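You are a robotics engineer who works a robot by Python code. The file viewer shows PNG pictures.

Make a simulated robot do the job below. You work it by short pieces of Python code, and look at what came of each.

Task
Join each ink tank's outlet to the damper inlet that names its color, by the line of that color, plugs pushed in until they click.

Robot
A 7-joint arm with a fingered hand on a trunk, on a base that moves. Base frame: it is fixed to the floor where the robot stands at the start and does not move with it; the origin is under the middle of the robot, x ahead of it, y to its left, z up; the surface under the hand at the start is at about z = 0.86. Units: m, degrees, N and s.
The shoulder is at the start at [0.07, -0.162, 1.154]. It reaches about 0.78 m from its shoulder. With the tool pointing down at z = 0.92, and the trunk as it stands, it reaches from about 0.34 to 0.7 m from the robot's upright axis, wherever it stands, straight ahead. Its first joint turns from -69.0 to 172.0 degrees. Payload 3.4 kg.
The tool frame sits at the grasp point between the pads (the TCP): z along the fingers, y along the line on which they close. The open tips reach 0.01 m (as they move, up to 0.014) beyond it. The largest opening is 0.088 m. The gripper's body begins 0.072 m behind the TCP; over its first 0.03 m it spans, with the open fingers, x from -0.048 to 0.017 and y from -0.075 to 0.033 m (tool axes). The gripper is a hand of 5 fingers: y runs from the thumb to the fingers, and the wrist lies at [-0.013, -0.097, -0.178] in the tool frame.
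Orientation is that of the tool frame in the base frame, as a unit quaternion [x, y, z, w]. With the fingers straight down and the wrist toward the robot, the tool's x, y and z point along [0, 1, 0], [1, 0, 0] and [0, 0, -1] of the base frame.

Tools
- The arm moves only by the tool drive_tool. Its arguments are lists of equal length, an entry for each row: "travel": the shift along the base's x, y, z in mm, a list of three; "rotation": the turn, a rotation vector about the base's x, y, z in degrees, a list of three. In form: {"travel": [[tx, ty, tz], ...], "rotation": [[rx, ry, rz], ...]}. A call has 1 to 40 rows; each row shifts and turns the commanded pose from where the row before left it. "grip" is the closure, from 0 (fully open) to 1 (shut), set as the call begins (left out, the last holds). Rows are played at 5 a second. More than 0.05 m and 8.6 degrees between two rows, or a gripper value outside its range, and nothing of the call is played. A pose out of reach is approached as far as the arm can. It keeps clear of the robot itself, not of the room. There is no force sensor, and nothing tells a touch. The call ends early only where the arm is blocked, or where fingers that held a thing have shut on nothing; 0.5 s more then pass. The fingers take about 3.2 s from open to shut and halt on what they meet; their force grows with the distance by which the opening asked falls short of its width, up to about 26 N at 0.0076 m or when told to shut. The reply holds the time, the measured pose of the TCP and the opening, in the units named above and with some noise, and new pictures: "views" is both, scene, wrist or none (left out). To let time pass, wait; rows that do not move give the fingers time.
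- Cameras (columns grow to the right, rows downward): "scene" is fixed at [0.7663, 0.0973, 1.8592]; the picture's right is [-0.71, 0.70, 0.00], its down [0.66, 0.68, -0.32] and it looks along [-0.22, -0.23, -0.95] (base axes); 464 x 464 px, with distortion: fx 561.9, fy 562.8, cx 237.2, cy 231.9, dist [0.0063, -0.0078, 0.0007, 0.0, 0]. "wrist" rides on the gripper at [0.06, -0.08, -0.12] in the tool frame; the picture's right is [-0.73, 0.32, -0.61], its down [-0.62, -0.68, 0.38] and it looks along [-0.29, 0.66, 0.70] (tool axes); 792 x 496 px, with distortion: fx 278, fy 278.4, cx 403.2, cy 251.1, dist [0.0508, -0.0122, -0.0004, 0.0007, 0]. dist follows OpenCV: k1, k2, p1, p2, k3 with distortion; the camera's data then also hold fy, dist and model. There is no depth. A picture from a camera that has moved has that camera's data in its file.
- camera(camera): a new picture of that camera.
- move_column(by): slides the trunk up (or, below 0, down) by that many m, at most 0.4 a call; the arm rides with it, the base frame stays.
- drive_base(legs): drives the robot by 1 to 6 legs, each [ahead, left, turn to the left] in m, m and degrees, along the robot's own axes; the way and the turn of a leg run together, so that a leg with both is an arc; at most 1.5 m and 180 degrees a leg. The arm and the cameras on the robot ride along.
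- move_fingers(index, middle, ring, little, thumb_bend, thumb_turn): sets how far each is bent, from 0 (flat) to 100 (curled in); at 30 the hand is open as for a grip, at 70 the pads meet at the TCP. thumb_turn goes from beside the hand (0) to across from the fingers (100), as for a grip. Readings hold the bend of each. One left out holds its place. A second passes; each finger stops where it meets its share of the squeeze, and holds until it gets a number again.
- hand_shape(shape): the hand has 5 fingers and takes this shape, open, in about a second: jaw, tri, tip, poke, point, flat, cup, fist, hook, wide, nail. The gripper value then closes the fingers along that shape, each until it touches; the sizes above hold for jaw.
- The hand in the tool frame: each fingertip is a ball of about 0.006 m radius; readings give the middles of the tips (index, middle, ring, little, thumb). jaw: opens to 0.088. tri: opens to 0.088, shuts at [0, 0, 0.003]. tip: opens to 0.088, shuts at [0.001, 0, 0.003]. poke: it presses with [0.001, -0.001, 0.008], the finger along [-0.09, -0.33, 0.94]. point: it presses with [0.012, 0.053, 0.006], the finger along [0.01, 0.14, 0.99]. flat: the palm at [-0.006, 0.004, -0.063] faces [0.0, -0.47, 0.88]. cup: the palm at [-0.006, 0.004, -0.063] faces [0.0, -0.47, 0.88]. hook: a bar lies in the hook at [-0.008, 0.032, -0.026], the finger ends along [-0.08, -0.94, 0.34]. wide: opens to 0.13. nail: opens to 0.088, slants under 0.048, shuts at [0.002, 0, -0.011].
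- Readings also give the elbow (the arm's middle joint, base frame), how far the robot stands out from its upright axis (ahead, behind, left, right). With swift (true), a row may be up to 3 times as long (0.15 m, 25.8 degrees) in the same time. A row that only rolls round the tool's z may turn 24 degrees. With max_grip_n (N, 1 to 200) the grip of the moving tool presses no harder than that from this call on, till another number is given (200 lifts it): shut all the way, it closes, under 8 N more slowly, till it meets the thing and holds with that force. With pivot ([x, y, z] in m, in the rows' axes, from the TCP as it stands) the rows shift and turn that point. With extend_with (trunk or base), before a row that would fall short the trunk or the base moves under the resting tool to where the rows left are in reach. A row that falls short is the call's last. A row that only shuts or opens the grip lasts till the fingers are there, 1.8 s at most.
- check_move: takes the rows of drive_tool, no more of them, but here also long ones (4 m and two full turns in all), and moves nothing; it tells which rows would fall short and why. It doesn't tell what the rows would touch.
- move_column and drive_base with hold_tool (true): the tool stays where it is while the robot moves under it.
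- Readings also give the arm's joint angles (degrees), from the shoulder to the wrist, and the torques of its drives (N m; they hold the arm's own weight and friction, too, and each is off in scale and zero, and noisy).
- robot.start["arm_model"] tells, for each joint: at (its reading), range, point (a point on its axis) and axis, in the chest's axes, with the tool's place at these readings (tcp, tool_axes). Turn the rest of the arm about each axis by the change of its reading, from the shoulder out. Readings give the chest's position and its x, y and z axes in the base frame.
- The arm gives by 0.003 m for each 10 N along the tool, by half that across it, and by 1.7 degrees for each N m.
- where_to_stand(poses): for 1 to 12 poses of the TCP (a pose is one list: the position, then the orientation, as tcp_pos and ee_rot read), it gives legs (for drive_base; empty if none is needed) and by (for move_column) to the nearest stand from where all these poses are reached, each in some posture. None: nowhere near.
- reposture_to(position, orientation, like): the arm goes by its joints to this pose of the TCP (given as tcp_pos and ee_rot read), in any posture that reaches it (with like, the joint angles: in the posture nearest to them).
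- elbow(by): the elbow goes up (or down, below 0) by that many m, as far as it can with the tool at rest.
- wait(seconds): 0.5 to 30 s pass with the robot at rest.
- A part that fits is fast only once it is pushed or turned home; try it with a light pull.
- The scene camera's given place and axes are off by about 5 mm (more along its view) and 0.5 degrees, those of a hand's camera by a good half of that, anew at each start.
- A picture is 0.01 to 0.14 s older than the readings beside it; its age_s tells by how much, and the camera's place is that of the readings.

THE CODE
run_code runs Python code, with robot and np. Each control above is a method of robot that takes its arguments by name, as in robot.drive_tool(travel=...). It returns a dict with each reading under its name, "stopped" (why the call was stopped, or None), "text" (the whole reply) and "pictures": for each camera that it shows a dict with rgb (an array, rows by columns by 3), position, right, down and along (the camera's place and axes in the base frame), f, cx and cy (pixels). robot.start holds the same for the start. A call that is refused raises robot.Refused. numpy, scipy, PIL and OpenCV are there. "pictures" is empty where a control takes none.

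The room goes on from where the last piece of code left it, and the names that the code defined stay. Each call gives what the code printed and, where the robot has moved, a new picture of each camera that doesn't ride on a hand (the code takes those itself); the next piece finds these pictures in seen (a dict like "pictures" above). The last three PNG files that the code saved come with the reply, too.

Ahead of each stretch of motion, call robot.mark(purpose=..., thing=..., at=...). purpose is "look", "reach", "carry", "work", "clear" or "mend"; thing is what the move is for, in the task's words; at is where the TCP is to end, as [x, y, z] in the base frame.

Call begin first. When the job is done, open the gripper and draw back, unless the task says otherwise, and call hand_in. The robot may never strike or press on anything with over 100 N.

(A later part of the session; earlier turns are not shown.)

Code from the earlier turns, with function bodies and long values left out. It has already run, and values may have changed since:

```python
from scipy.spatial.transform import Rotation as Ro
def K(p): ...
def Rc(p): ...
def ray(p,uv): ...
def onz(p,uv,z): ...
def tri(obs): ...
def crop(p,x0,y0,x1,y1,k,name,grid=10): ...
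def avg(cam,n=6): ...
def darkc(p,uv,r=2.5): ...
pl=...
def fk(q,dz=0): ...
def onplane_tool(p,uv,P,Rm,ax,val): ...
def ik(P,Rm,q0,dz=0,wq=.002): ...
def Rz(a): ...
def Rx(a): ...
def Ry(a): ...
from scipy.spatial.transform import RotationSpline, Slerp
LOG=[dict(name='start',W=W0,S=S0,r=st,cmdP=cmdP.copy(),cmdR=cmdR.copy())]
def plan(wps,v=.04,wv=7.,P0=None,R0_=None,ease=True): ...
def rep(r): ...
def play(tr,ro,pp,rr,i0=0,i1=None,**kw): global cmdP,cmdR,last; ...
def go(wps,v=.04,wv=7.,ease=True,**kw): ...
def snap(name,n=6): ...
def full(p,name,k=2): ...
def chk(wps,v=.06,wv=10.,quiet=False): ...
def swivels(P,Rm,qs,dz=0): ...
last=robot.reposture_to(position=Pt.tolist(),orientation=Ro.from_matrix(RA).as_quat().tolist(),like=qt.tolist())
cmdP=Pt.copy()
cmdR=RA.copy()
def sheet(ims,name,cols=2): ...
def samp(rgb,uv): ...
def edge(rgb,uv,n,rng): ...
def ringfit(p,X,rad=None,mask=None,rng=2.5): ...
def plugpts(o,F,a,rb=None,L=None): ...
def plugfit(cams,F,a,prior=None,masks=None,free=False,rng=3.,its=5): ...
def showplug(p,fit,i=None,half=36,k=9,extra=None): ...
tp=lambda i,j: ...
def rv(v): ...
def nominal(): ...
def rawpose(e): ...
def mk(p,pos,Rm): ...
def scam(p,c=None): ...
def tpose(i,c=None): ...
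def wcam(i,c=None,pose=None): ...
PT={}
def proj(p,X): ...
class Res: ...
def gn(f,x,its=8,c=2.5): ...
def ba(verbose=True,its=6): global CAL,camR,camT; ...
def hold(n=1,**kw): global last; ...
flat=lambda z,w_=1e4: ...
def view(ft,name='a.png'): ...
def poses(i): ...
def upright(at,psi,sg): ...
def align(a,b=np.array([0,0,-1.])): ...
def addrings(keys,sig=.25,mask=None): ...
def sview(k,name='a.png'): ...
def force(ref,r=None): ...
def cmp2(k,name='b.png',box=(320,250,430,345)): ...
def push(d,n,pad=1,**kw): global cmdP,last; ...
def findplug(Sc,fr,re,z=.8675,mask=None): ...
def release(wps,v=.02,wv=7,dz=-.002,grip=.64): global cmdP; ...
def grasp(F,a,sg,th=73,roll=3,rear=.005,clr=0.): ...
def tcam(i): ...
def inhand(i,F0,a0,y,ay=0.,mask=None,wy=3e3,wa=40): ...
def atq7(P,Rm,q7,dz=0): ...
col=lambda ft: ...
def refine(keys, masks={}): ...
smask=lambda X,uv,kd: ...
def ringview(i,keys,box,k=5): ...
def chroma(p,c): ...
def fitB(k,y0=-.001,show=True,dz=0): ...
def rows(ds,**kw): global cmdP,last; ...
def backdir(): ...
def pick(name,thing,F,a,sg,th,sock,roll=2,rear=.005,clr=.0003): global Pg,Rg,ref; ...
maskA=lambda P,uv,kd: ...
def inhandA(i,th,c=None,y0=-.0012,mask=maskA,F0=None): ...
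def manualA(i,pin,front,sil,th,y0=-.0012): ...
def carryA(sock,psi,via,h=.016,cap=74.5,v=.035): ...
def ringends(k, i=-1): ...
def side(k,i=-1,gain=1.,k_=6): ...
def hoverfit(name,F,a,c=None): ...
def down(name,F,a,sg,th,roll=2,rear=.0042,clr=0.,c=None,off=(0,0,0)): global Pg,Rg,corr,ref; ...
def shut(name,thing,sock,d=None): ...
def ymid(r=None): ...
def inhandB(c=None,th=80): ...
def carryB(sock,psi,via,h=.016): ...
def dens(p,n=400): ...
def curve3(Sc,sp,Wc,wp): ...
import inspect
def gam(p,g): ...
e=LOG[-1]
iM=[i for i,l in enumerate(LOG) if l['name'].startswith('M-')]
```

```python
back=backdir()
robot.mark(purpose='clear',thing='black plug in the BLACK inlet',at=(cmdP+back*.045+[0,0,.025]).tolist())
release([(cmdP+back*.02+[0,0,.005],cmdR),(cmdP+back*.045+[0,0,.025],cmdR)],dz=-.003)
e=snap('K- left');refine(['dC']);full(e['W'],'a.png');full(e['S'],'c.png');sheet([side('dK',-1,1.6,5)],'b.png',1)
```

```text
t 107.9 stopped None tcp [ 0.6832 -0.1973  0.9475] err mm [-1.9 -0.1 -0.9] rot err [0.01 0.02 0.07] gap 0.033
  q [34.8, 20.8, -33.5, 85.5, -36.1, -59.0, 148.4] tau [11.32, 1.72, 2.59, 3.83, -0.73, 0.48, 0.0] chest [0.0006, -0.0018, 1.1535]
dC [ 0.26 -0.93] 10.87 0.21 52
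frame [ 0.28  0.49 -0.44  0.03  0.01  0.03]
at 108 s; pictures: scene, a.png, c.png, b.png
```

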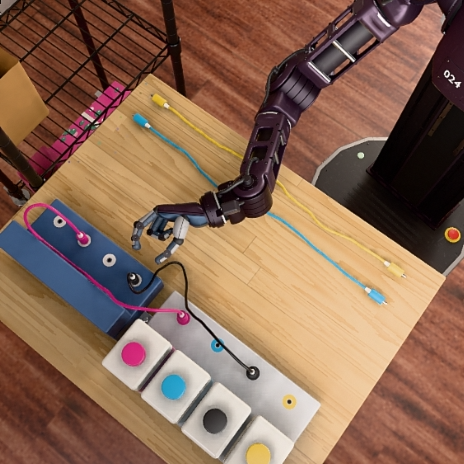

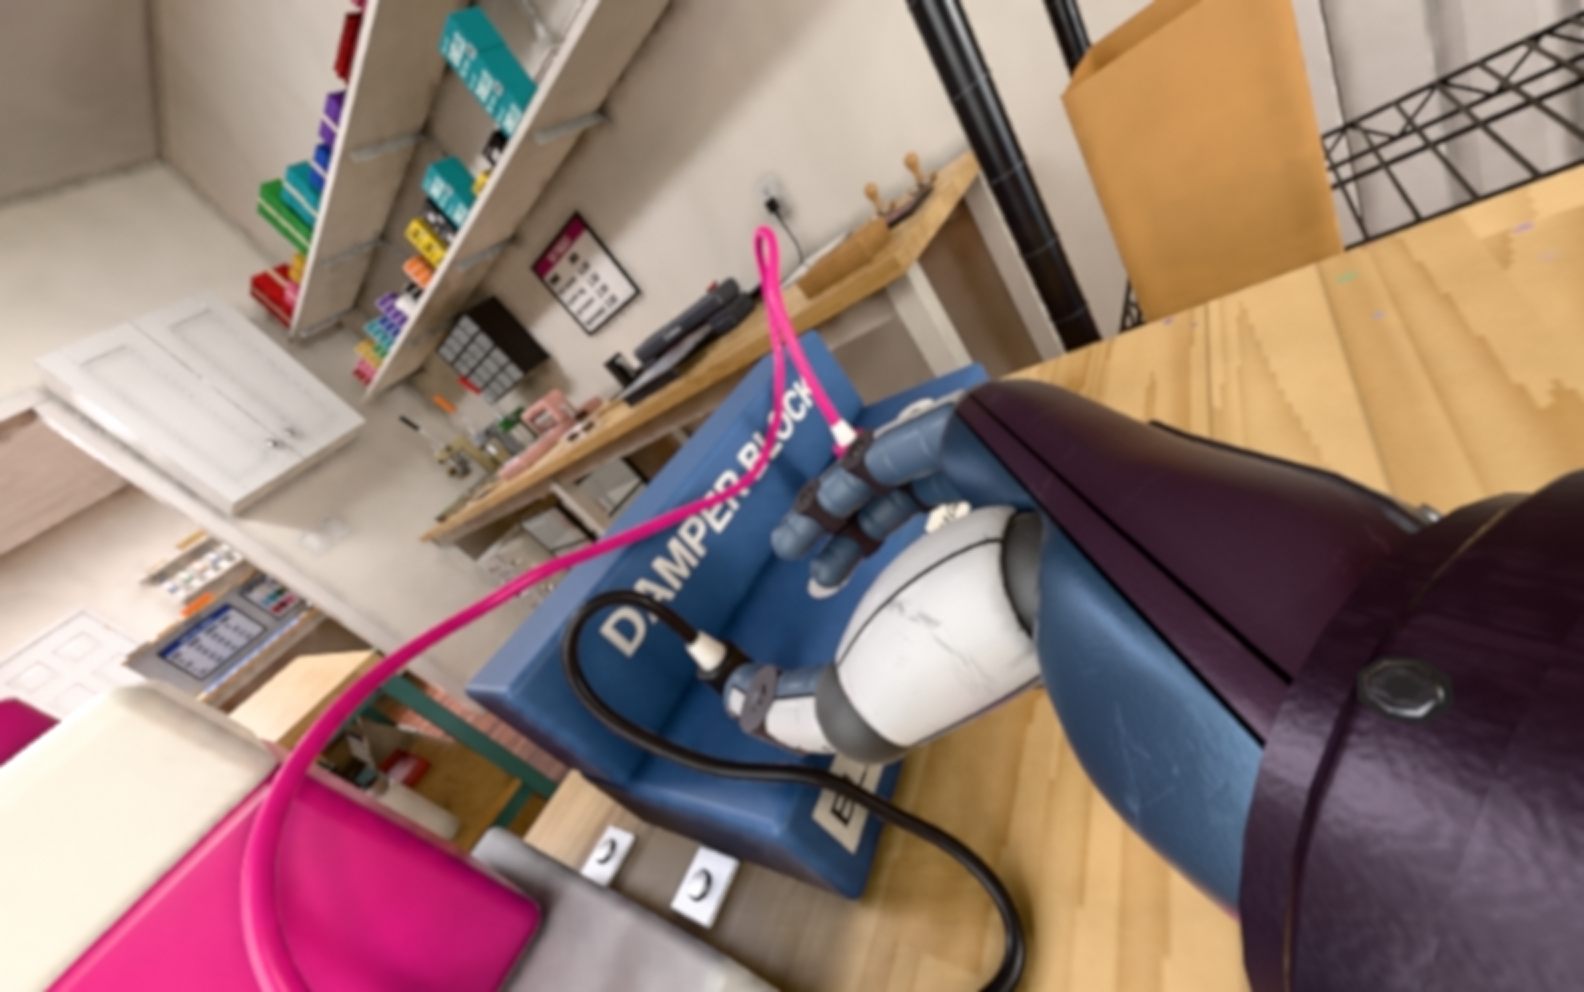

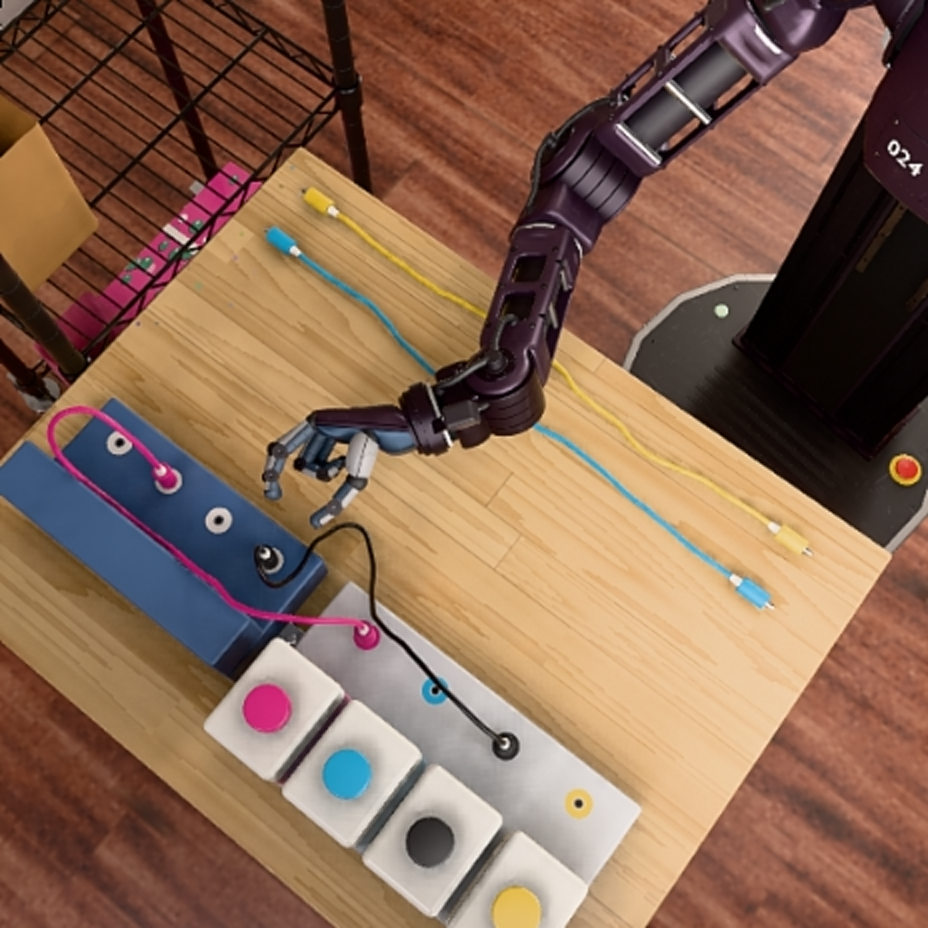

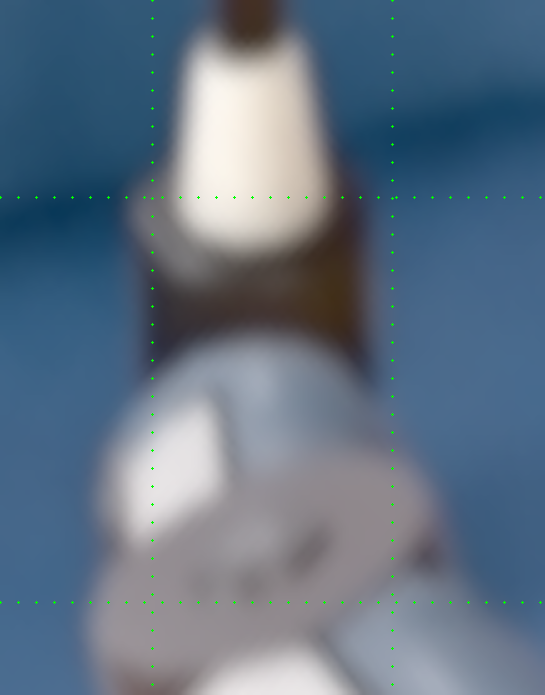

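```python
print(pl.keys());Sc=scam(e['S'])
print(pl['C-'] if 'C-' in pl else pl)
for i in(49,50,51,52,53):print(LOG[i]['name'],LOG[i]['cmdP'],LOG[i]['r']['joint angles'],LOG[i]['r']['finger_gap'])
F=np.array([.5056,-.4531,.8675]);a=np.array([.13,-.99,0]);a/=np.linalg.norm(a)
ft=findplug(Sc,proj(Sc,F)[0],proj(Sc,F-a*.027)[0]);F,a=ft['F'],ft['a']
Pg,Rg=grasp(F,a,-1,th=80,roll=2,rear=.004)
Rm=Slerp([0,1],Ro.from_matrix([cmdR,Rg]))([.2,.85]).as_matrix()
wps=[([.635,-.235,.97],Rm[0]),([.525,-.41,.94],Rm[1]),(Pg+[0,0,.025],Rg)]
chk(wps+[(Pg,Rg)]);print(Pg)
sheet([showplug(Sc,ft,0,20,18)],'a.png',1)
```

```text
dict_keys(['Y+', 'C+', 'K+', 'M+', 'C-', 'K-', 'M-'])
((145.4, 123.8), (134.6, 115.6), (132, 114.8), (149.3, 126.5))
K- hover [ 0.5569 -0.3862  0.8951] [101.3, 62.5, -122.4, 92.6, 51.4, -52.3, 64.8] 0.0326
K- at [ 0.5583 -0.3884  0.8698] [96.9, 60.1, -122.0, 89.4, 48.9, -51.1, 69.3] 0.0239
K- shut [ 0.5583 -0.3884  0.8698] [96.9, 60.2, -122.0, 89.4, 48.9, -51.0, 69.3] 0.0133
K- lift [ 0.5583 -0.3884  0.8938] [101.6, 61.0, -123.7, 91.1, 51.7, -52.8, 67.2] 0.0131
K- hover2 [ 0.7286 -0.1877  0.9452] [56.1, 26.0, -67.6, 69.6, -24.3, -63.4, 172.8] 0.0127
[ 0.5057 -0.4528  0.8675] [ 0.1058 -0.9944 -0.    ] 0.31
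12 every row is in reach
[ 0.5045 -0.4368  0.8701]
at 108 s; pictures: scene, a.png
```

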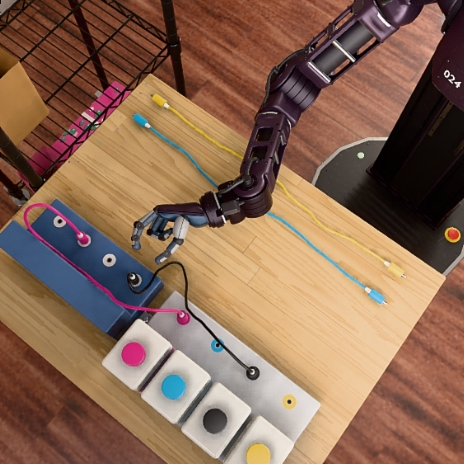

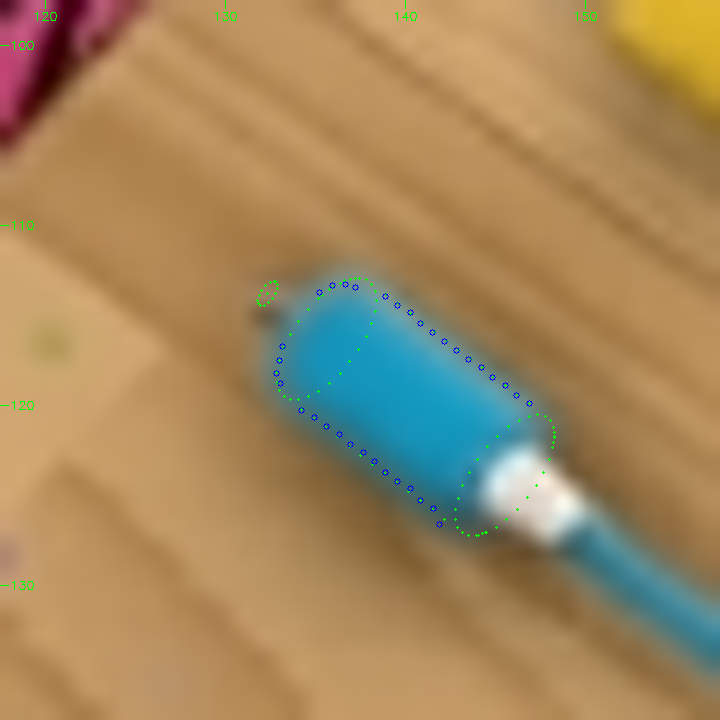

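```python
for i in(20,23,49,50):print(LOG[i]['name'],LOG[i]['cmdP'],LOG[i]['r']['elbow'],LOG[i]['r']['joint angles'])
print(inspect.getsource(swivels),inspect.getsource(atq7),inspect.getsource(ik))
for z in (.6,.8,1.0,1.2):print(z,onz(Sc,(174,45),z),onz(Sc,(166,0),z))
print(onz(Sc,(182,95),0.3))
print(atq7(Pg,Rg,69))
```

```text
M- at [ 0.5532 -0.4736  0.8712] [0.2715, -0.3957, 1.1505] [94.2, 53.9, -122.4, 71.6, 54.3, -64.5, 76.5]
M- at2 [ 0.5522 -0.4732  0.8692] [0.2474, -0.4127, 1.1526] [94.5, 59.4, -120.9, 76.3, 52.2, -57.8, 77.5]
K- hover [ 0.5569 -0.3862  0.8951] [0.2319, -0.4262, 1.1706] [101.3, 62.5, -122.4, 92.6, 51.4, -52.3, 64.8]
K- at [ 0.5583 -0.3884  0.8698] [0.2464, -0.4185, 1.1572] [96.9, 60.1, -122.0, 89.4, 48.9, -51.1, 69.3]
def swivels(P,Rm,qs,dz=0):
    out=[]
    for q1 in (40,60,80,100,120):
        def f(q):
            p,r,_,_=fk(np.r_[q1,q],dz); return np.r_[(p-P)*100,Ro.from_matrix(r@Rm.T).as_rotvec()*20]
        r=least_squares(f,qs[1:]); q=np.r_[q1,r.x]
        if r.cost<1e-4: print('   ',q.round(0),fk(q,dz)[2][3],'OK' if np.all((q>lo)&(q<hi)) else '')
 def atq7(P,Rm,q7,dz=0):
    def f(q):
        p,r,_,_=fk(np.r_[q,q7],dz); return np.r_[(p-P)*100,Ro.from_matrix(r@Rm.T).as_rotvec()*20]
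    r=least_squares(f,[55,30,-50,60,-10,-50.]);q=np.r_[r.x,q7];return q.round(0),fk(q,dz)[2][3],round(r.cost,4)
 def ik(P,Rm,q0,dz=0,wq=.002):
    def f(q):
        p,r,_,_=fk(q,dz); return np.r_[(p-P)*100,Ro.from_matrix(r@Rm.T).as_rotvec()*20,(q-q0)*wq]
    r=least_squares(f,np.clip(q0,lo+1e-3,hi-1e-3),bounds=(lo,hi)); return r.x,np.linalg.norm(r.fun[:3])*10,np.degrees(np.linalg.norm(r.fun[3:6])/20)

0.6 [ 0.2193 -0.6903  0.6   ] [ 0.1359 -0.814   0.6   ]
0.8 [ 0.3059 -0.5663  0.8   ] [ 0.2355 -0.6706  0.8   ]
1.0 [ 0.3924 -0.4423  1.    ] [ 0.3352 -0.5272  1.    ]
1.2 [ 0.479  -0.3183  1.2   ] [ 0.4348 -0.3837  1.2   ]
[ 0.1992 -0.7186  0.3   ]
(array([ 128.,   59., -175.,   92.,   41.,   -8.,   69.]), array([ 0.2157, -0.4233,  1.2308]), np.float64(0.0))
at 108 s; pictures: none, as the robot has not moved
```

```python
robot.mark(purpose='reach',thing='cyan line, damper-end plug',at=Pg.tolist())
go(wps,v=.045,wv=8,grip=.64);print(last['elbow'])
ft=hoverfit('C- hover',F,a,'C')
```

```text
t 112.2 stopped None tcp [ 0.5032 -0.4386  0.896 ] err mm [-1.3 -1.8  0.9] rot err [0.13 0.26 0.03] gap 0.033
  q [47.8, 79.0, -56.6, 94.0, 64.4, -45.4, 12.1] tau [7.77, 6.64, 4.53, 0.24, -0.31, 0.45, 0.06] chest [0.0006, -0.0035, 1.153]
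[0.1409, -0.4618, 1.1111]
[ 0.5064 -0.4523  0.8677] [ 0.0729 -0.9973  0.0004]
C- hover read-cmd [-1.3 -1.8  0.9] cam-cmd [-0.6 -2.2 -0.8] fk-cmd [-1.1 -0.3  1.4] rot [0.13 0.26 0.03] [ 0.16  0.11 -0.07] [-0.01  0.1   0.12]
at 112 s; pictures: scene, a.png
```

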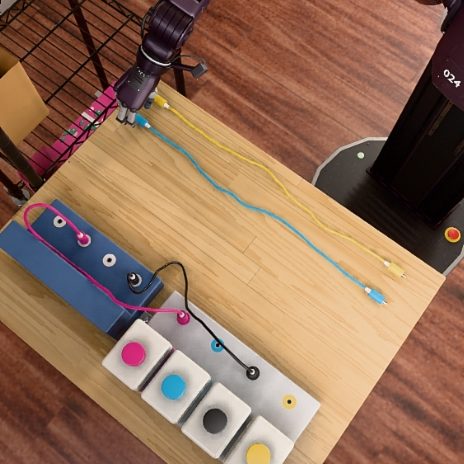

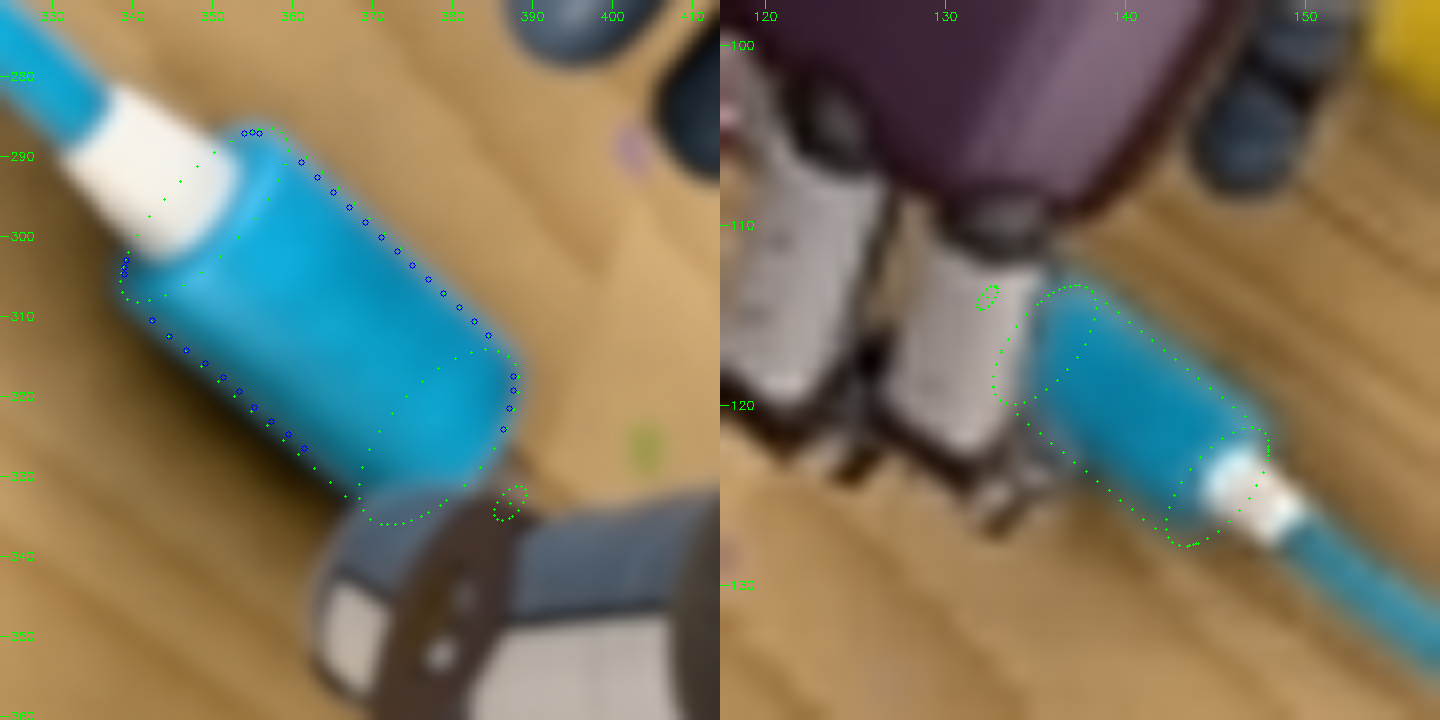

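```python
F=ft['F'];a=np.array([.088,-.996,0]);a/=np.linalg.norm(a)
down('C-',F,a,-1,80,rear=.004,clr=-.0003,c='C',off=np.array([.0004,.0016,0]))
```

```text
t 113.5 stopped None tcp [ 0.5049 -0.4348  0.8698] err mm [-1.  -0.2 -0. ] rot err [0.32 0.03 0.26] gap 0.0238
  q [45.5, 77.2, -57.5, 92.8, 60.8, -42.9, 15.4] tau [7.48, 6.35, 3.9, 0.2, -0.15, 0.43, 0.05] chest [0.0005, -0.0034, 1.1531]
force on hand [-0.1 -0.4  1.3]
C- at read-cmd [-1.  -0.2 -0. ] cam-cmd [0.1 0.3 1. ] fk-cmd [-0.6  1.3  2.7] rot [0.32 0.03 0.26] [0.24 0.06 0.18] [0.18 0.05 0.24]
plug [ 0.5053 -0.4508  0.868 ] [ 0.0624 -0.9981  0.0003] corr mm [-1.0423 -0.138   0.    ] along 0.04569758893374106 tcp z 0.8702828867122069
at 113 s; pictures: scene, a.png
```

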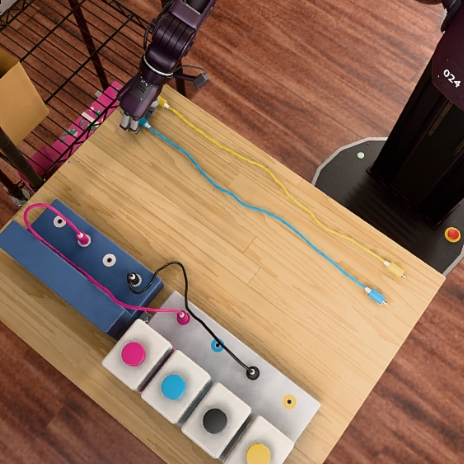

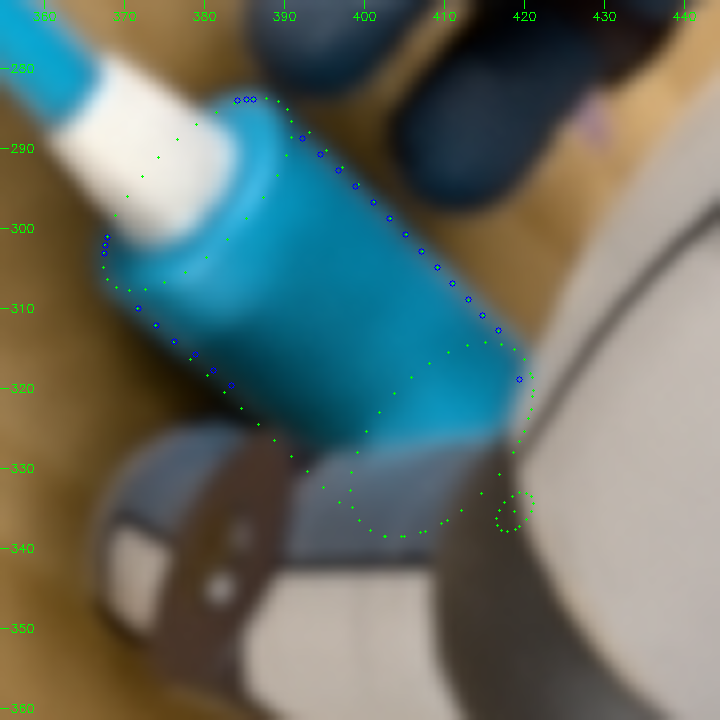

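```python
shut('C-','cyan line plug to the CYAN damper inlet','dC',d=[-.0007,0,-.0003])
if LOG[-1]['name'].endswith('lift'): Ft,at=inhandB('C')
```

```text
t 115.2 stopped None tcp [ 0.5047 -0.4351  0.87  ] err mm [-0.5 -0.5  0.5] rot err [ 0.24 -0.05  0.26] gap 0.0094
  q [45.4, 77.3, -57.5, 92.8, 60.8, -42.7, 15.4] tau [5.81, 6.83, 3.38, 0.2, -0.05, 0.09, 0.03] chest [0.0004, -0.0032, 1.153]
force on hand [ 1.9 -0.4  1.9]
   [[0.0083, 0.0099, 0.0044], [-0.0074, 0.0108, 0.0035], [0.0007, -0.0117, 0.0018]] [0.1454, -0.4573, 1.0978]
tips [0.8651 0.8687 0.8682]
C- shut read-cmd [-0.5 -0.5  0.5] cam-cmd [0.6 0.1 1.4] fk-cmd [-0.3  0.8  2.9] rot [ 0.24 -0.05  0.26] [ 0.25 -0.05  0.17] [ 0.16 -0.03  0.23]
t 116.3 stopped None tcp [ 0.5054 -0.4338  0.8934] err mm [ 0.2  0.8 -0.1] rot err [0.24 0.12 0.33] gap 0.0094
  q [47.4, 78.3, -56.2, 94.4, 62.6, -46.1, 14.4] tau [7.89, 7.54, 4.44, 0.24, -0.12, 0.45, -0.02] chest [0.0006, -0.0034, 1.153]
[[0.0083, 0.0099, 0.0044], [-0.0074, 0.0108, 0.0035], [-0.0213, -0.004, -0.055], [-0.0312, -0.0056, -0.0588], [0.0007, -0.0117, 0.0018]] [65.0, 65.0, 100.0, 100.0, 65.0, 100.0]
[-0.0161 -0.0012  0.0058] [-0.9808 -0.017   0.1945] 0.6769910203335991
at 116 s; pictures: scene, b.png, a.png
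```

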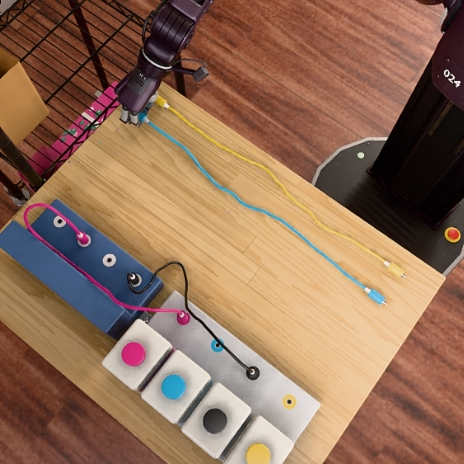

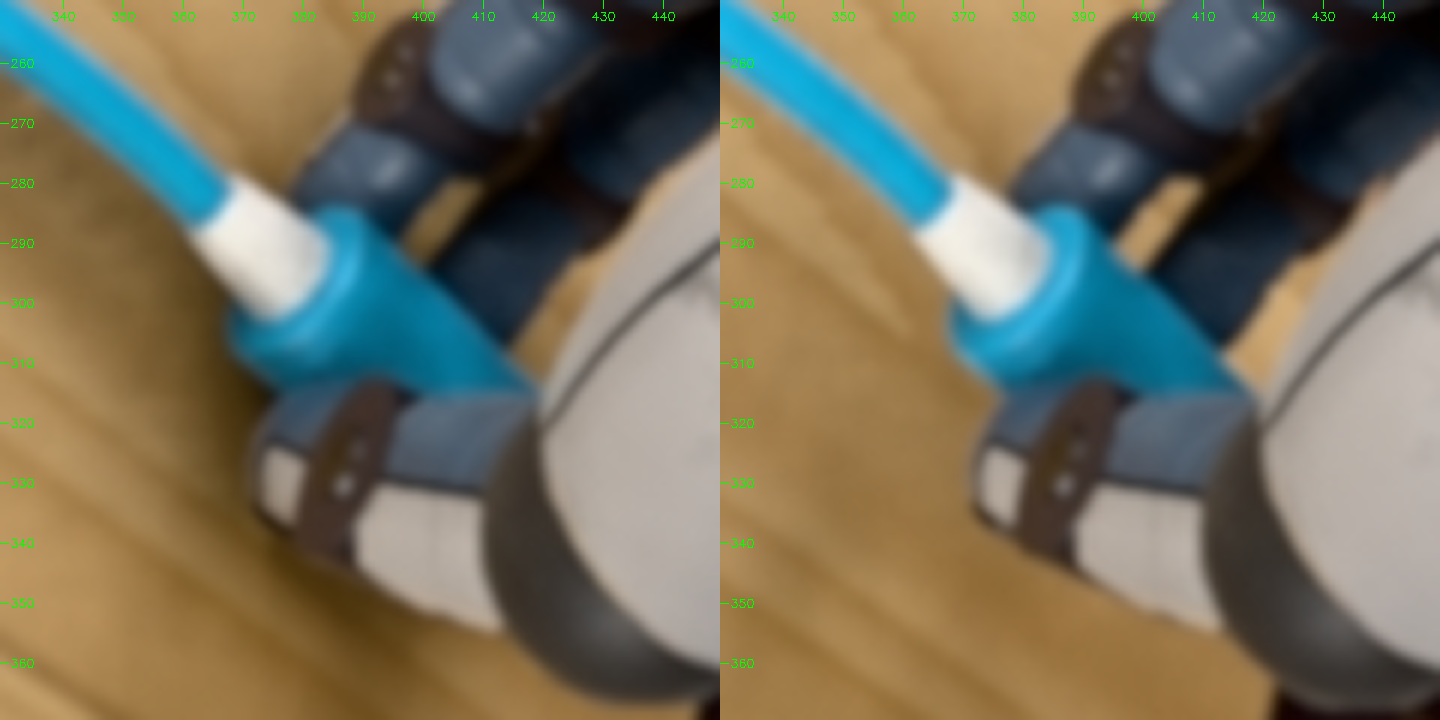

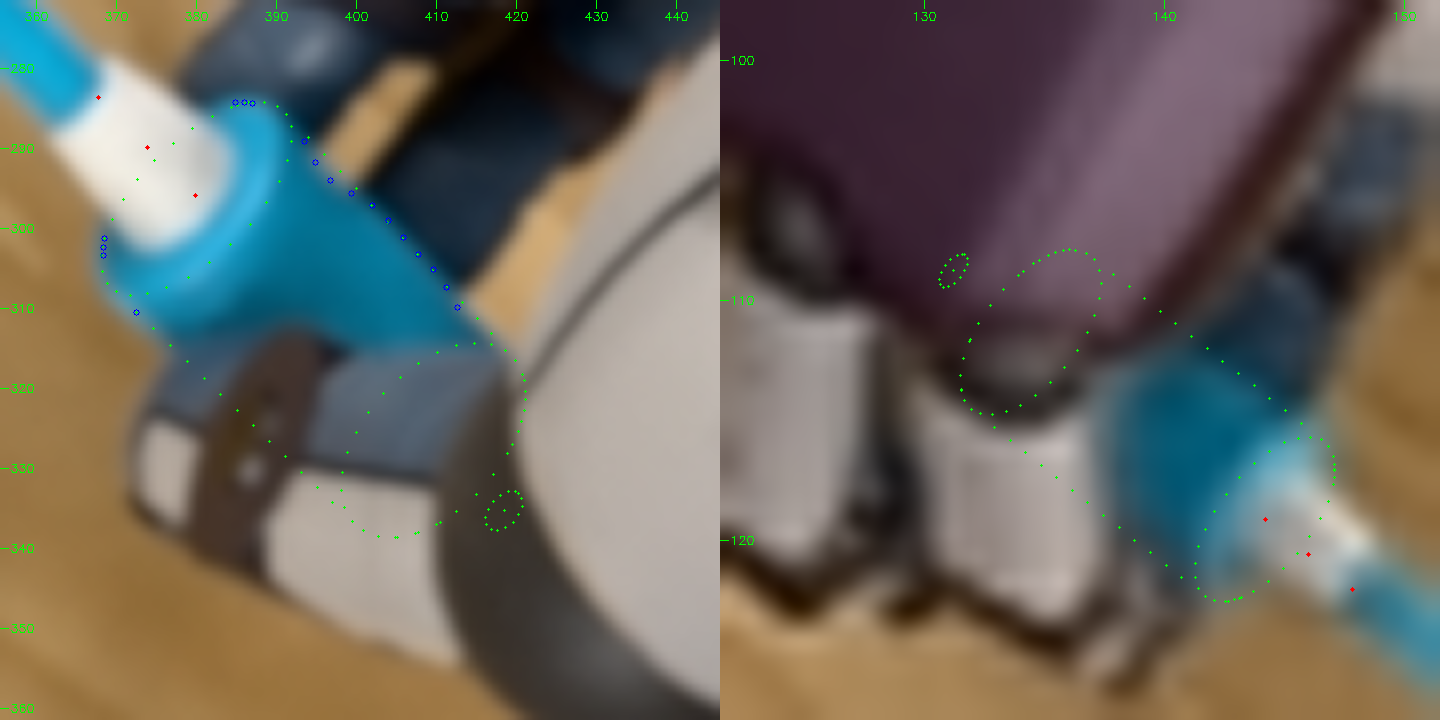

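```python
e=LOG[61];print(e['name'])
sp=[(81,233),(70,222),(60,213),(48,206),(38,204),(29,208),(25,217),(28,229),(40,240),(62,257),(85,274),(105,291),(118,303),(140,309),(170,311)]
curve3(scam(e['S']),sp,wcam(61),[(412,202),(395,175),(385,145),(381,120),(383,115),(388,135),(391,180),(386,220),(372,242),(340,257),(300,273),(250,298),(200,330)])
print((PT['dC']-PT['dK'])*1000)
print(LOG[26]['cmdP'],LOG[26]['r']['joint angles'],LOG[26]['cmdR'])
wps=carryB('dC',-80,[([.555,-.425,.945],.22),([.69,-.385,.965],.88)])
print(wps[-1])
```

```text
K- left
(412, 202) [([79.0, 231.0], [13.0, -117.0, 48.0]), ([36.0, 237.0], [73.0, -171.0, 24.0])]
(395, 175) [([73.0, 225.0], [15.0, -121.0, 76.0]), ([28.0, 229.0], [73.0, -174.0, 61.0])]
(385, 145) [([64.0, 216.0], [16.0, -132.0, 99.0]), ([25.0, 218.0], [63.0, -178.0, 94.0])]
(381, 120) [([51.0, 207.0], [22.0, -150.0, 116.0]), ([30.0, 207.0], [45.0, -175.0, 116.0])]
(383, 115) [([43.0, 204.0], [28.0, -163.0, 118.0]), ([37.0, 204.0], [35.0, -170.0, 118.0])]
(388, 135) [([58.0, 211.0], [18.0, -144.0, 103.0]), ([27.0, 211.0], [54.0, -181.0, 100.0])]
(391, 180) [([76.0, 228.0], [14.0, -113.0, 75.0]), ([31.0, 233.0], [74.0, -165.0, 61.0])]
(386, 220) [([56.0, 253.0], [66.0, -119.0, 37.0])]
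(372, 242) [([71.0, 264.0], [60.0, -86.0, 36.0])]
(340, 257) [([86.0, 275.0], [54.0, -48.0, 52.0])]
(300, 273) [([99.0, 285.0], [50.0, -13.0, 68.0])]
(250, 298) [([113.0, 299.0], [49.0, 22.0, 81.0])]
(200, 330) [([128.0, 307.0], [40.0, 53.0, 90.0])]
[  24.9093 -178.5753   -0.0077]
[ 0.7461 -0.3092  0.9462] [55.5, 33.7, -59.8, 59.8, -24.0, -46.6, 172.4] [[ 0.1939  0.1907  0.9623]
 [ 0.0776 -0.9808  0.1787]
 [ 0.9779  0.04   -0.205 ]]
13 every row is in reach
(array([ 49.,  16.,  -3.,  34., -68., -16., 165.]), array([ 0.3133, -0.2439,  0.9807]), np.float64(0.0))
(array([ 0.7544, -0.3674,  0.9461]), array([[ 0.1887,  0.1736,  0.9666],
       [ 0.0502, -0.9847,  0.1671],
       [ 0.9808,  0.017 , -0.1945]]))
at 116 s; pictures: scene
```

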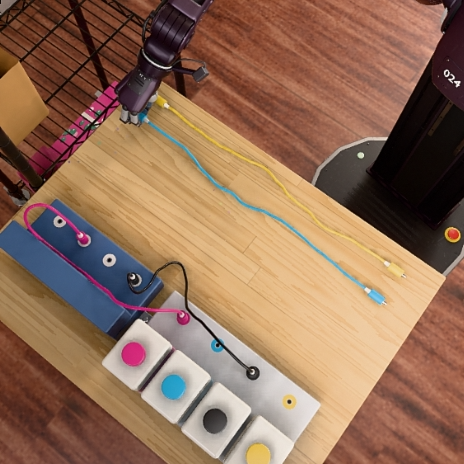

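```python
go(wps,v=.03,wv=7);print(last['elbow'],last['fingertips'])
e=snap('C- hover2');full(e['W'],'b.png');sview('dC','c.png');F2,a2=fitB('dC',y0=ymid())
```

```text
t 121.1 stopped None tcp [ 0.7518 -0.3683  0.9465] err mm [-2.6 -0.9  0.4] rot err [-0.24  0.02  0.15] gap 0.0091
  q [46.1, 17.4, -3.0, 48.6, -39.3, -22.8, 136.0] tau [14.14, 3.2, 0.82, 4.96, -0.25, 0.58, -0.03] chest [0.0011, -0.0034, 1.1539]
[0.3014, -0.2508, 0.973] [[0.0083, 0.0099, 0.0044], [-0.0074, 0.0108, 0.0035], [-0.022, -0.004, -0.0548], [-0.0312, -0.0056, -0.0588], [0.001, -0.0119, 0.002]]
apex-socket mm [-1.8  0.1 15.1] axis [-0.001 -0.003 -1.   ] tool-cmd [-1.8 -0.8 -0.2]
in hand [-0.0157 -0.0007  0.0079] [-0.9709 -0.011   0.2394] apex [ 0.8  0.1 15. ] axis [ 0.046 -0.001 -0.999] tool-cmd [-1.8 -0.8 -0.2]
at 123 s; pictures: scene, b.png, c.png, a.png
```

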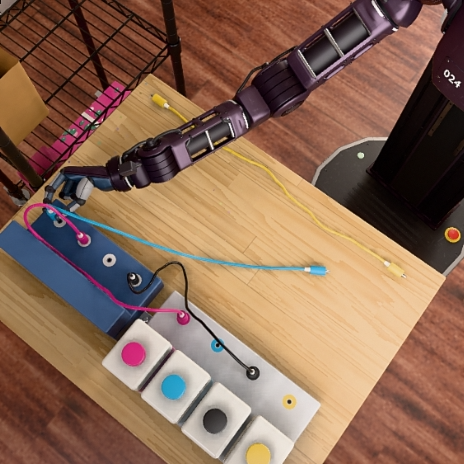

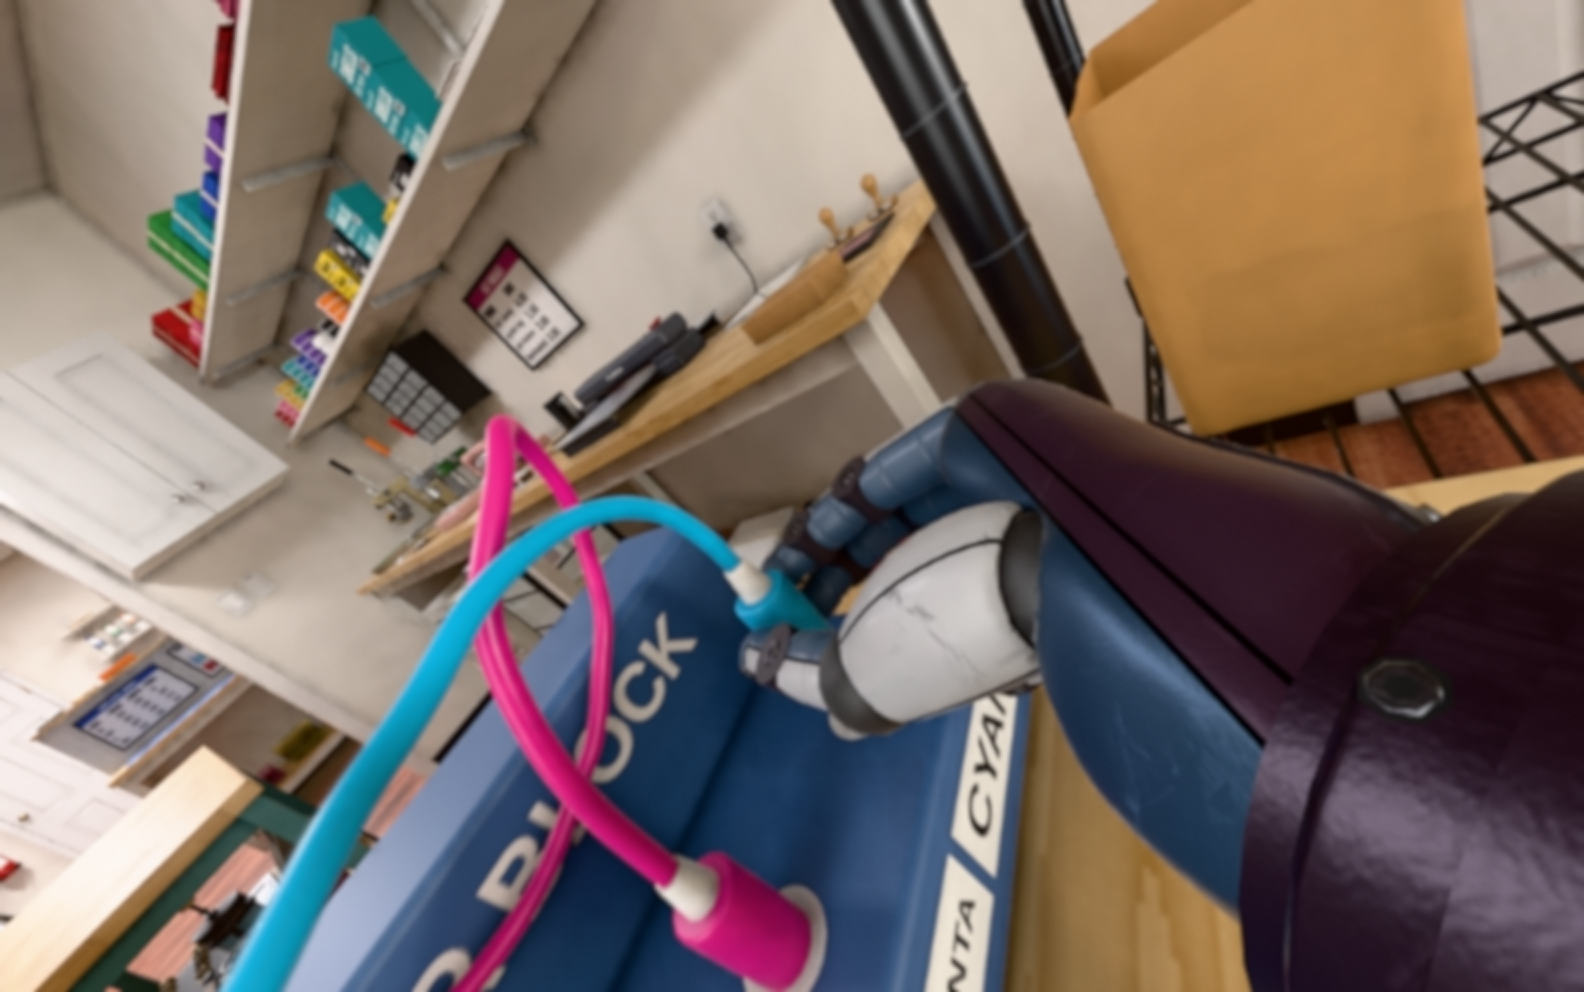

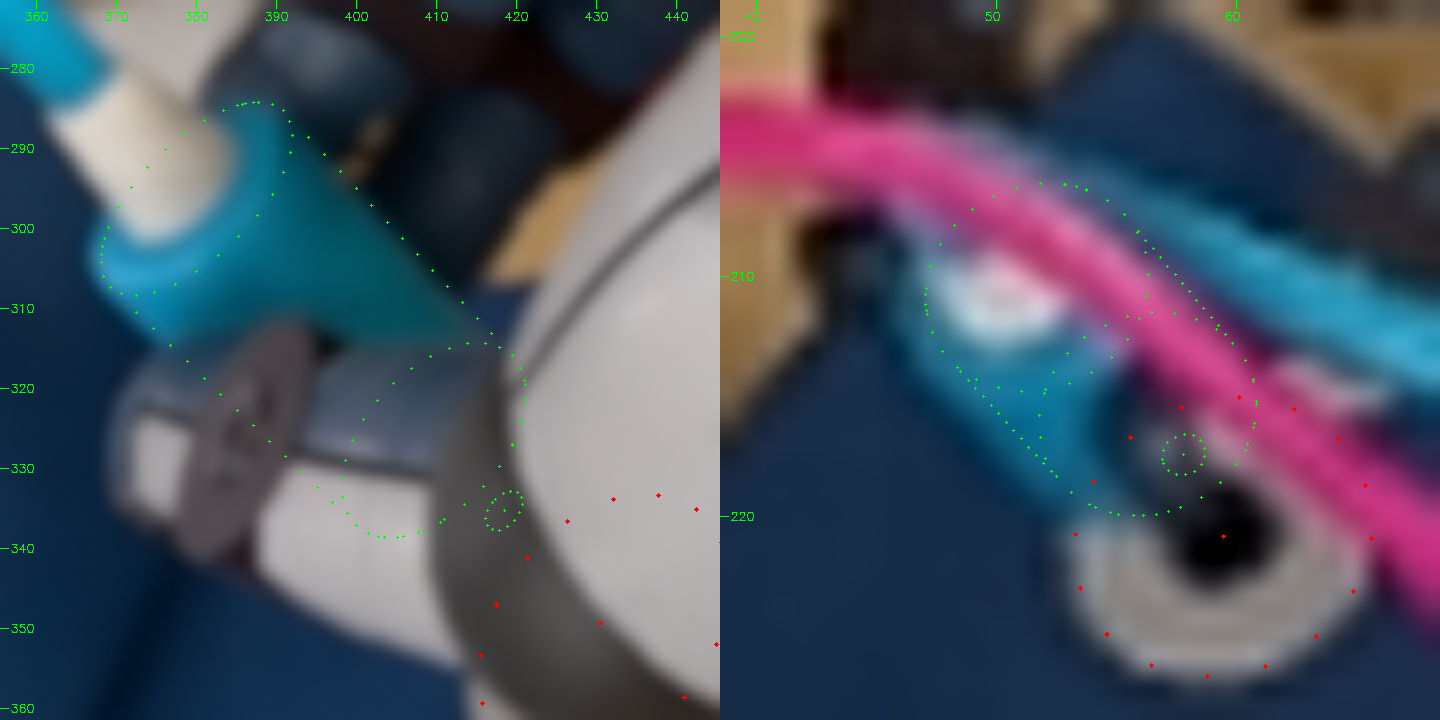

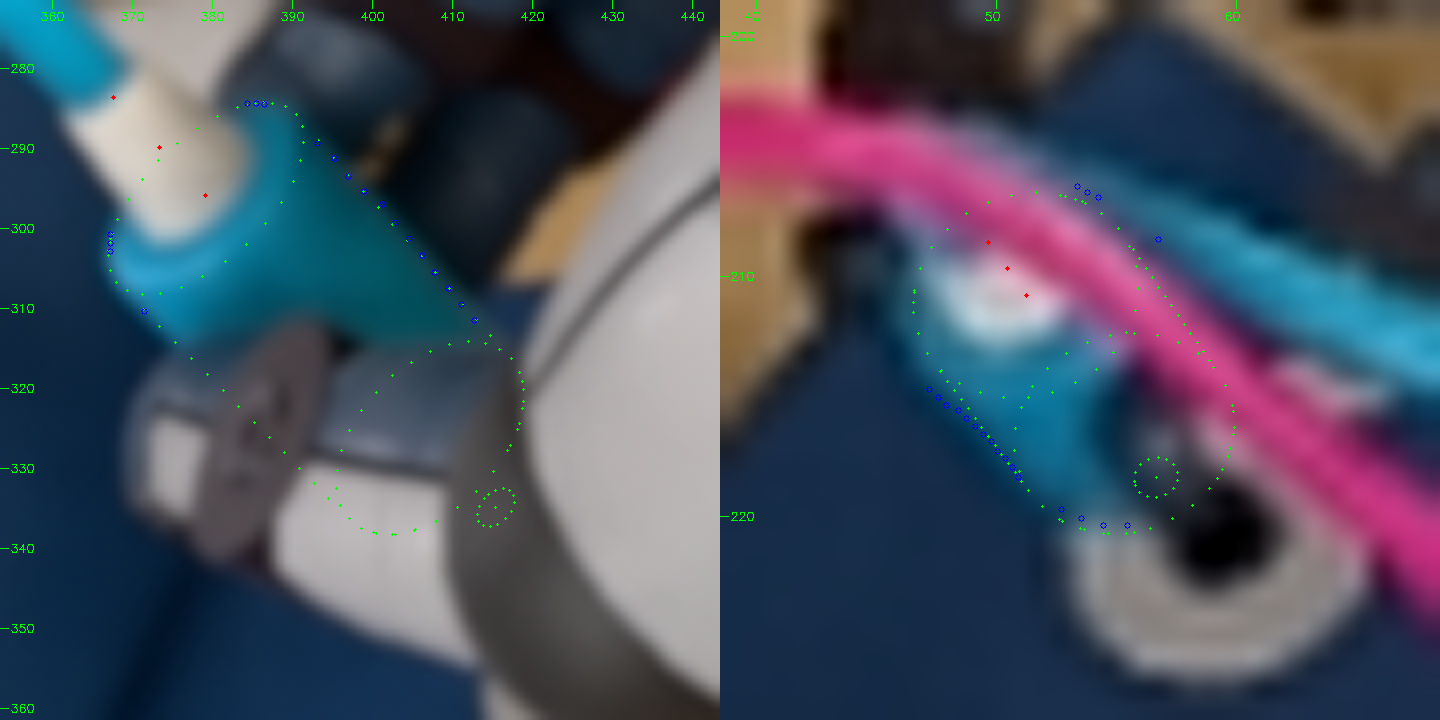

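```python
Ft,at=F2,a2;ref=last
rows([[0,0,-3],[0,0,-4],[0,0,-3.5],[0,0,-2.3],[0,0,0]])
e=snap('C- near');sview('dC','c.png');F2,a2=fitB('dC',y0=ymid());sheet([side('dM',-1,1.,4),side('dC',-1,1.3,4)],'b.png')
```

```text
t 123.7 stopped None tcp [ 0.754  -0.3691  0.9339] err mm [-0.4 -1.7  0.6] rot err [-0.24  0.02  0.15] gap 0.0085
  q [46.7, 16.2, -0.9, 45.0, -45.3, -20.0, 139.8] tau [15.01, 2.05, 0.8, 4.45, -0.38, 0.54, 0.05] chest [0.0011, -0.0034, 1.1539]
force on hand [-5.7  1.2  1.1]
   [[0.0058, 0.0115, 0.0045], [-0.0075, 0.0114, 0.0038], [0.001, -0.0119, 0.002]] [0.3043, -0.2469, 0.972]
apex-socket mm [ 3.  -0.9  2.9] axis [ 0.046 -0.002 -0.999] tool-cmd [ 0.4 -1.7  0.5]
in hand [-0.0161 -0.0015  0.006 ] [-0.9878 -0.0444  0.1492] apex [ 0.1 -0.3  2.9] axis [-0.05   0.015 -0.999] tool-cmd [ 0.4 -1.7  0.5]
at 124 s; pictures: scene, c.png, a.png, b.png
```

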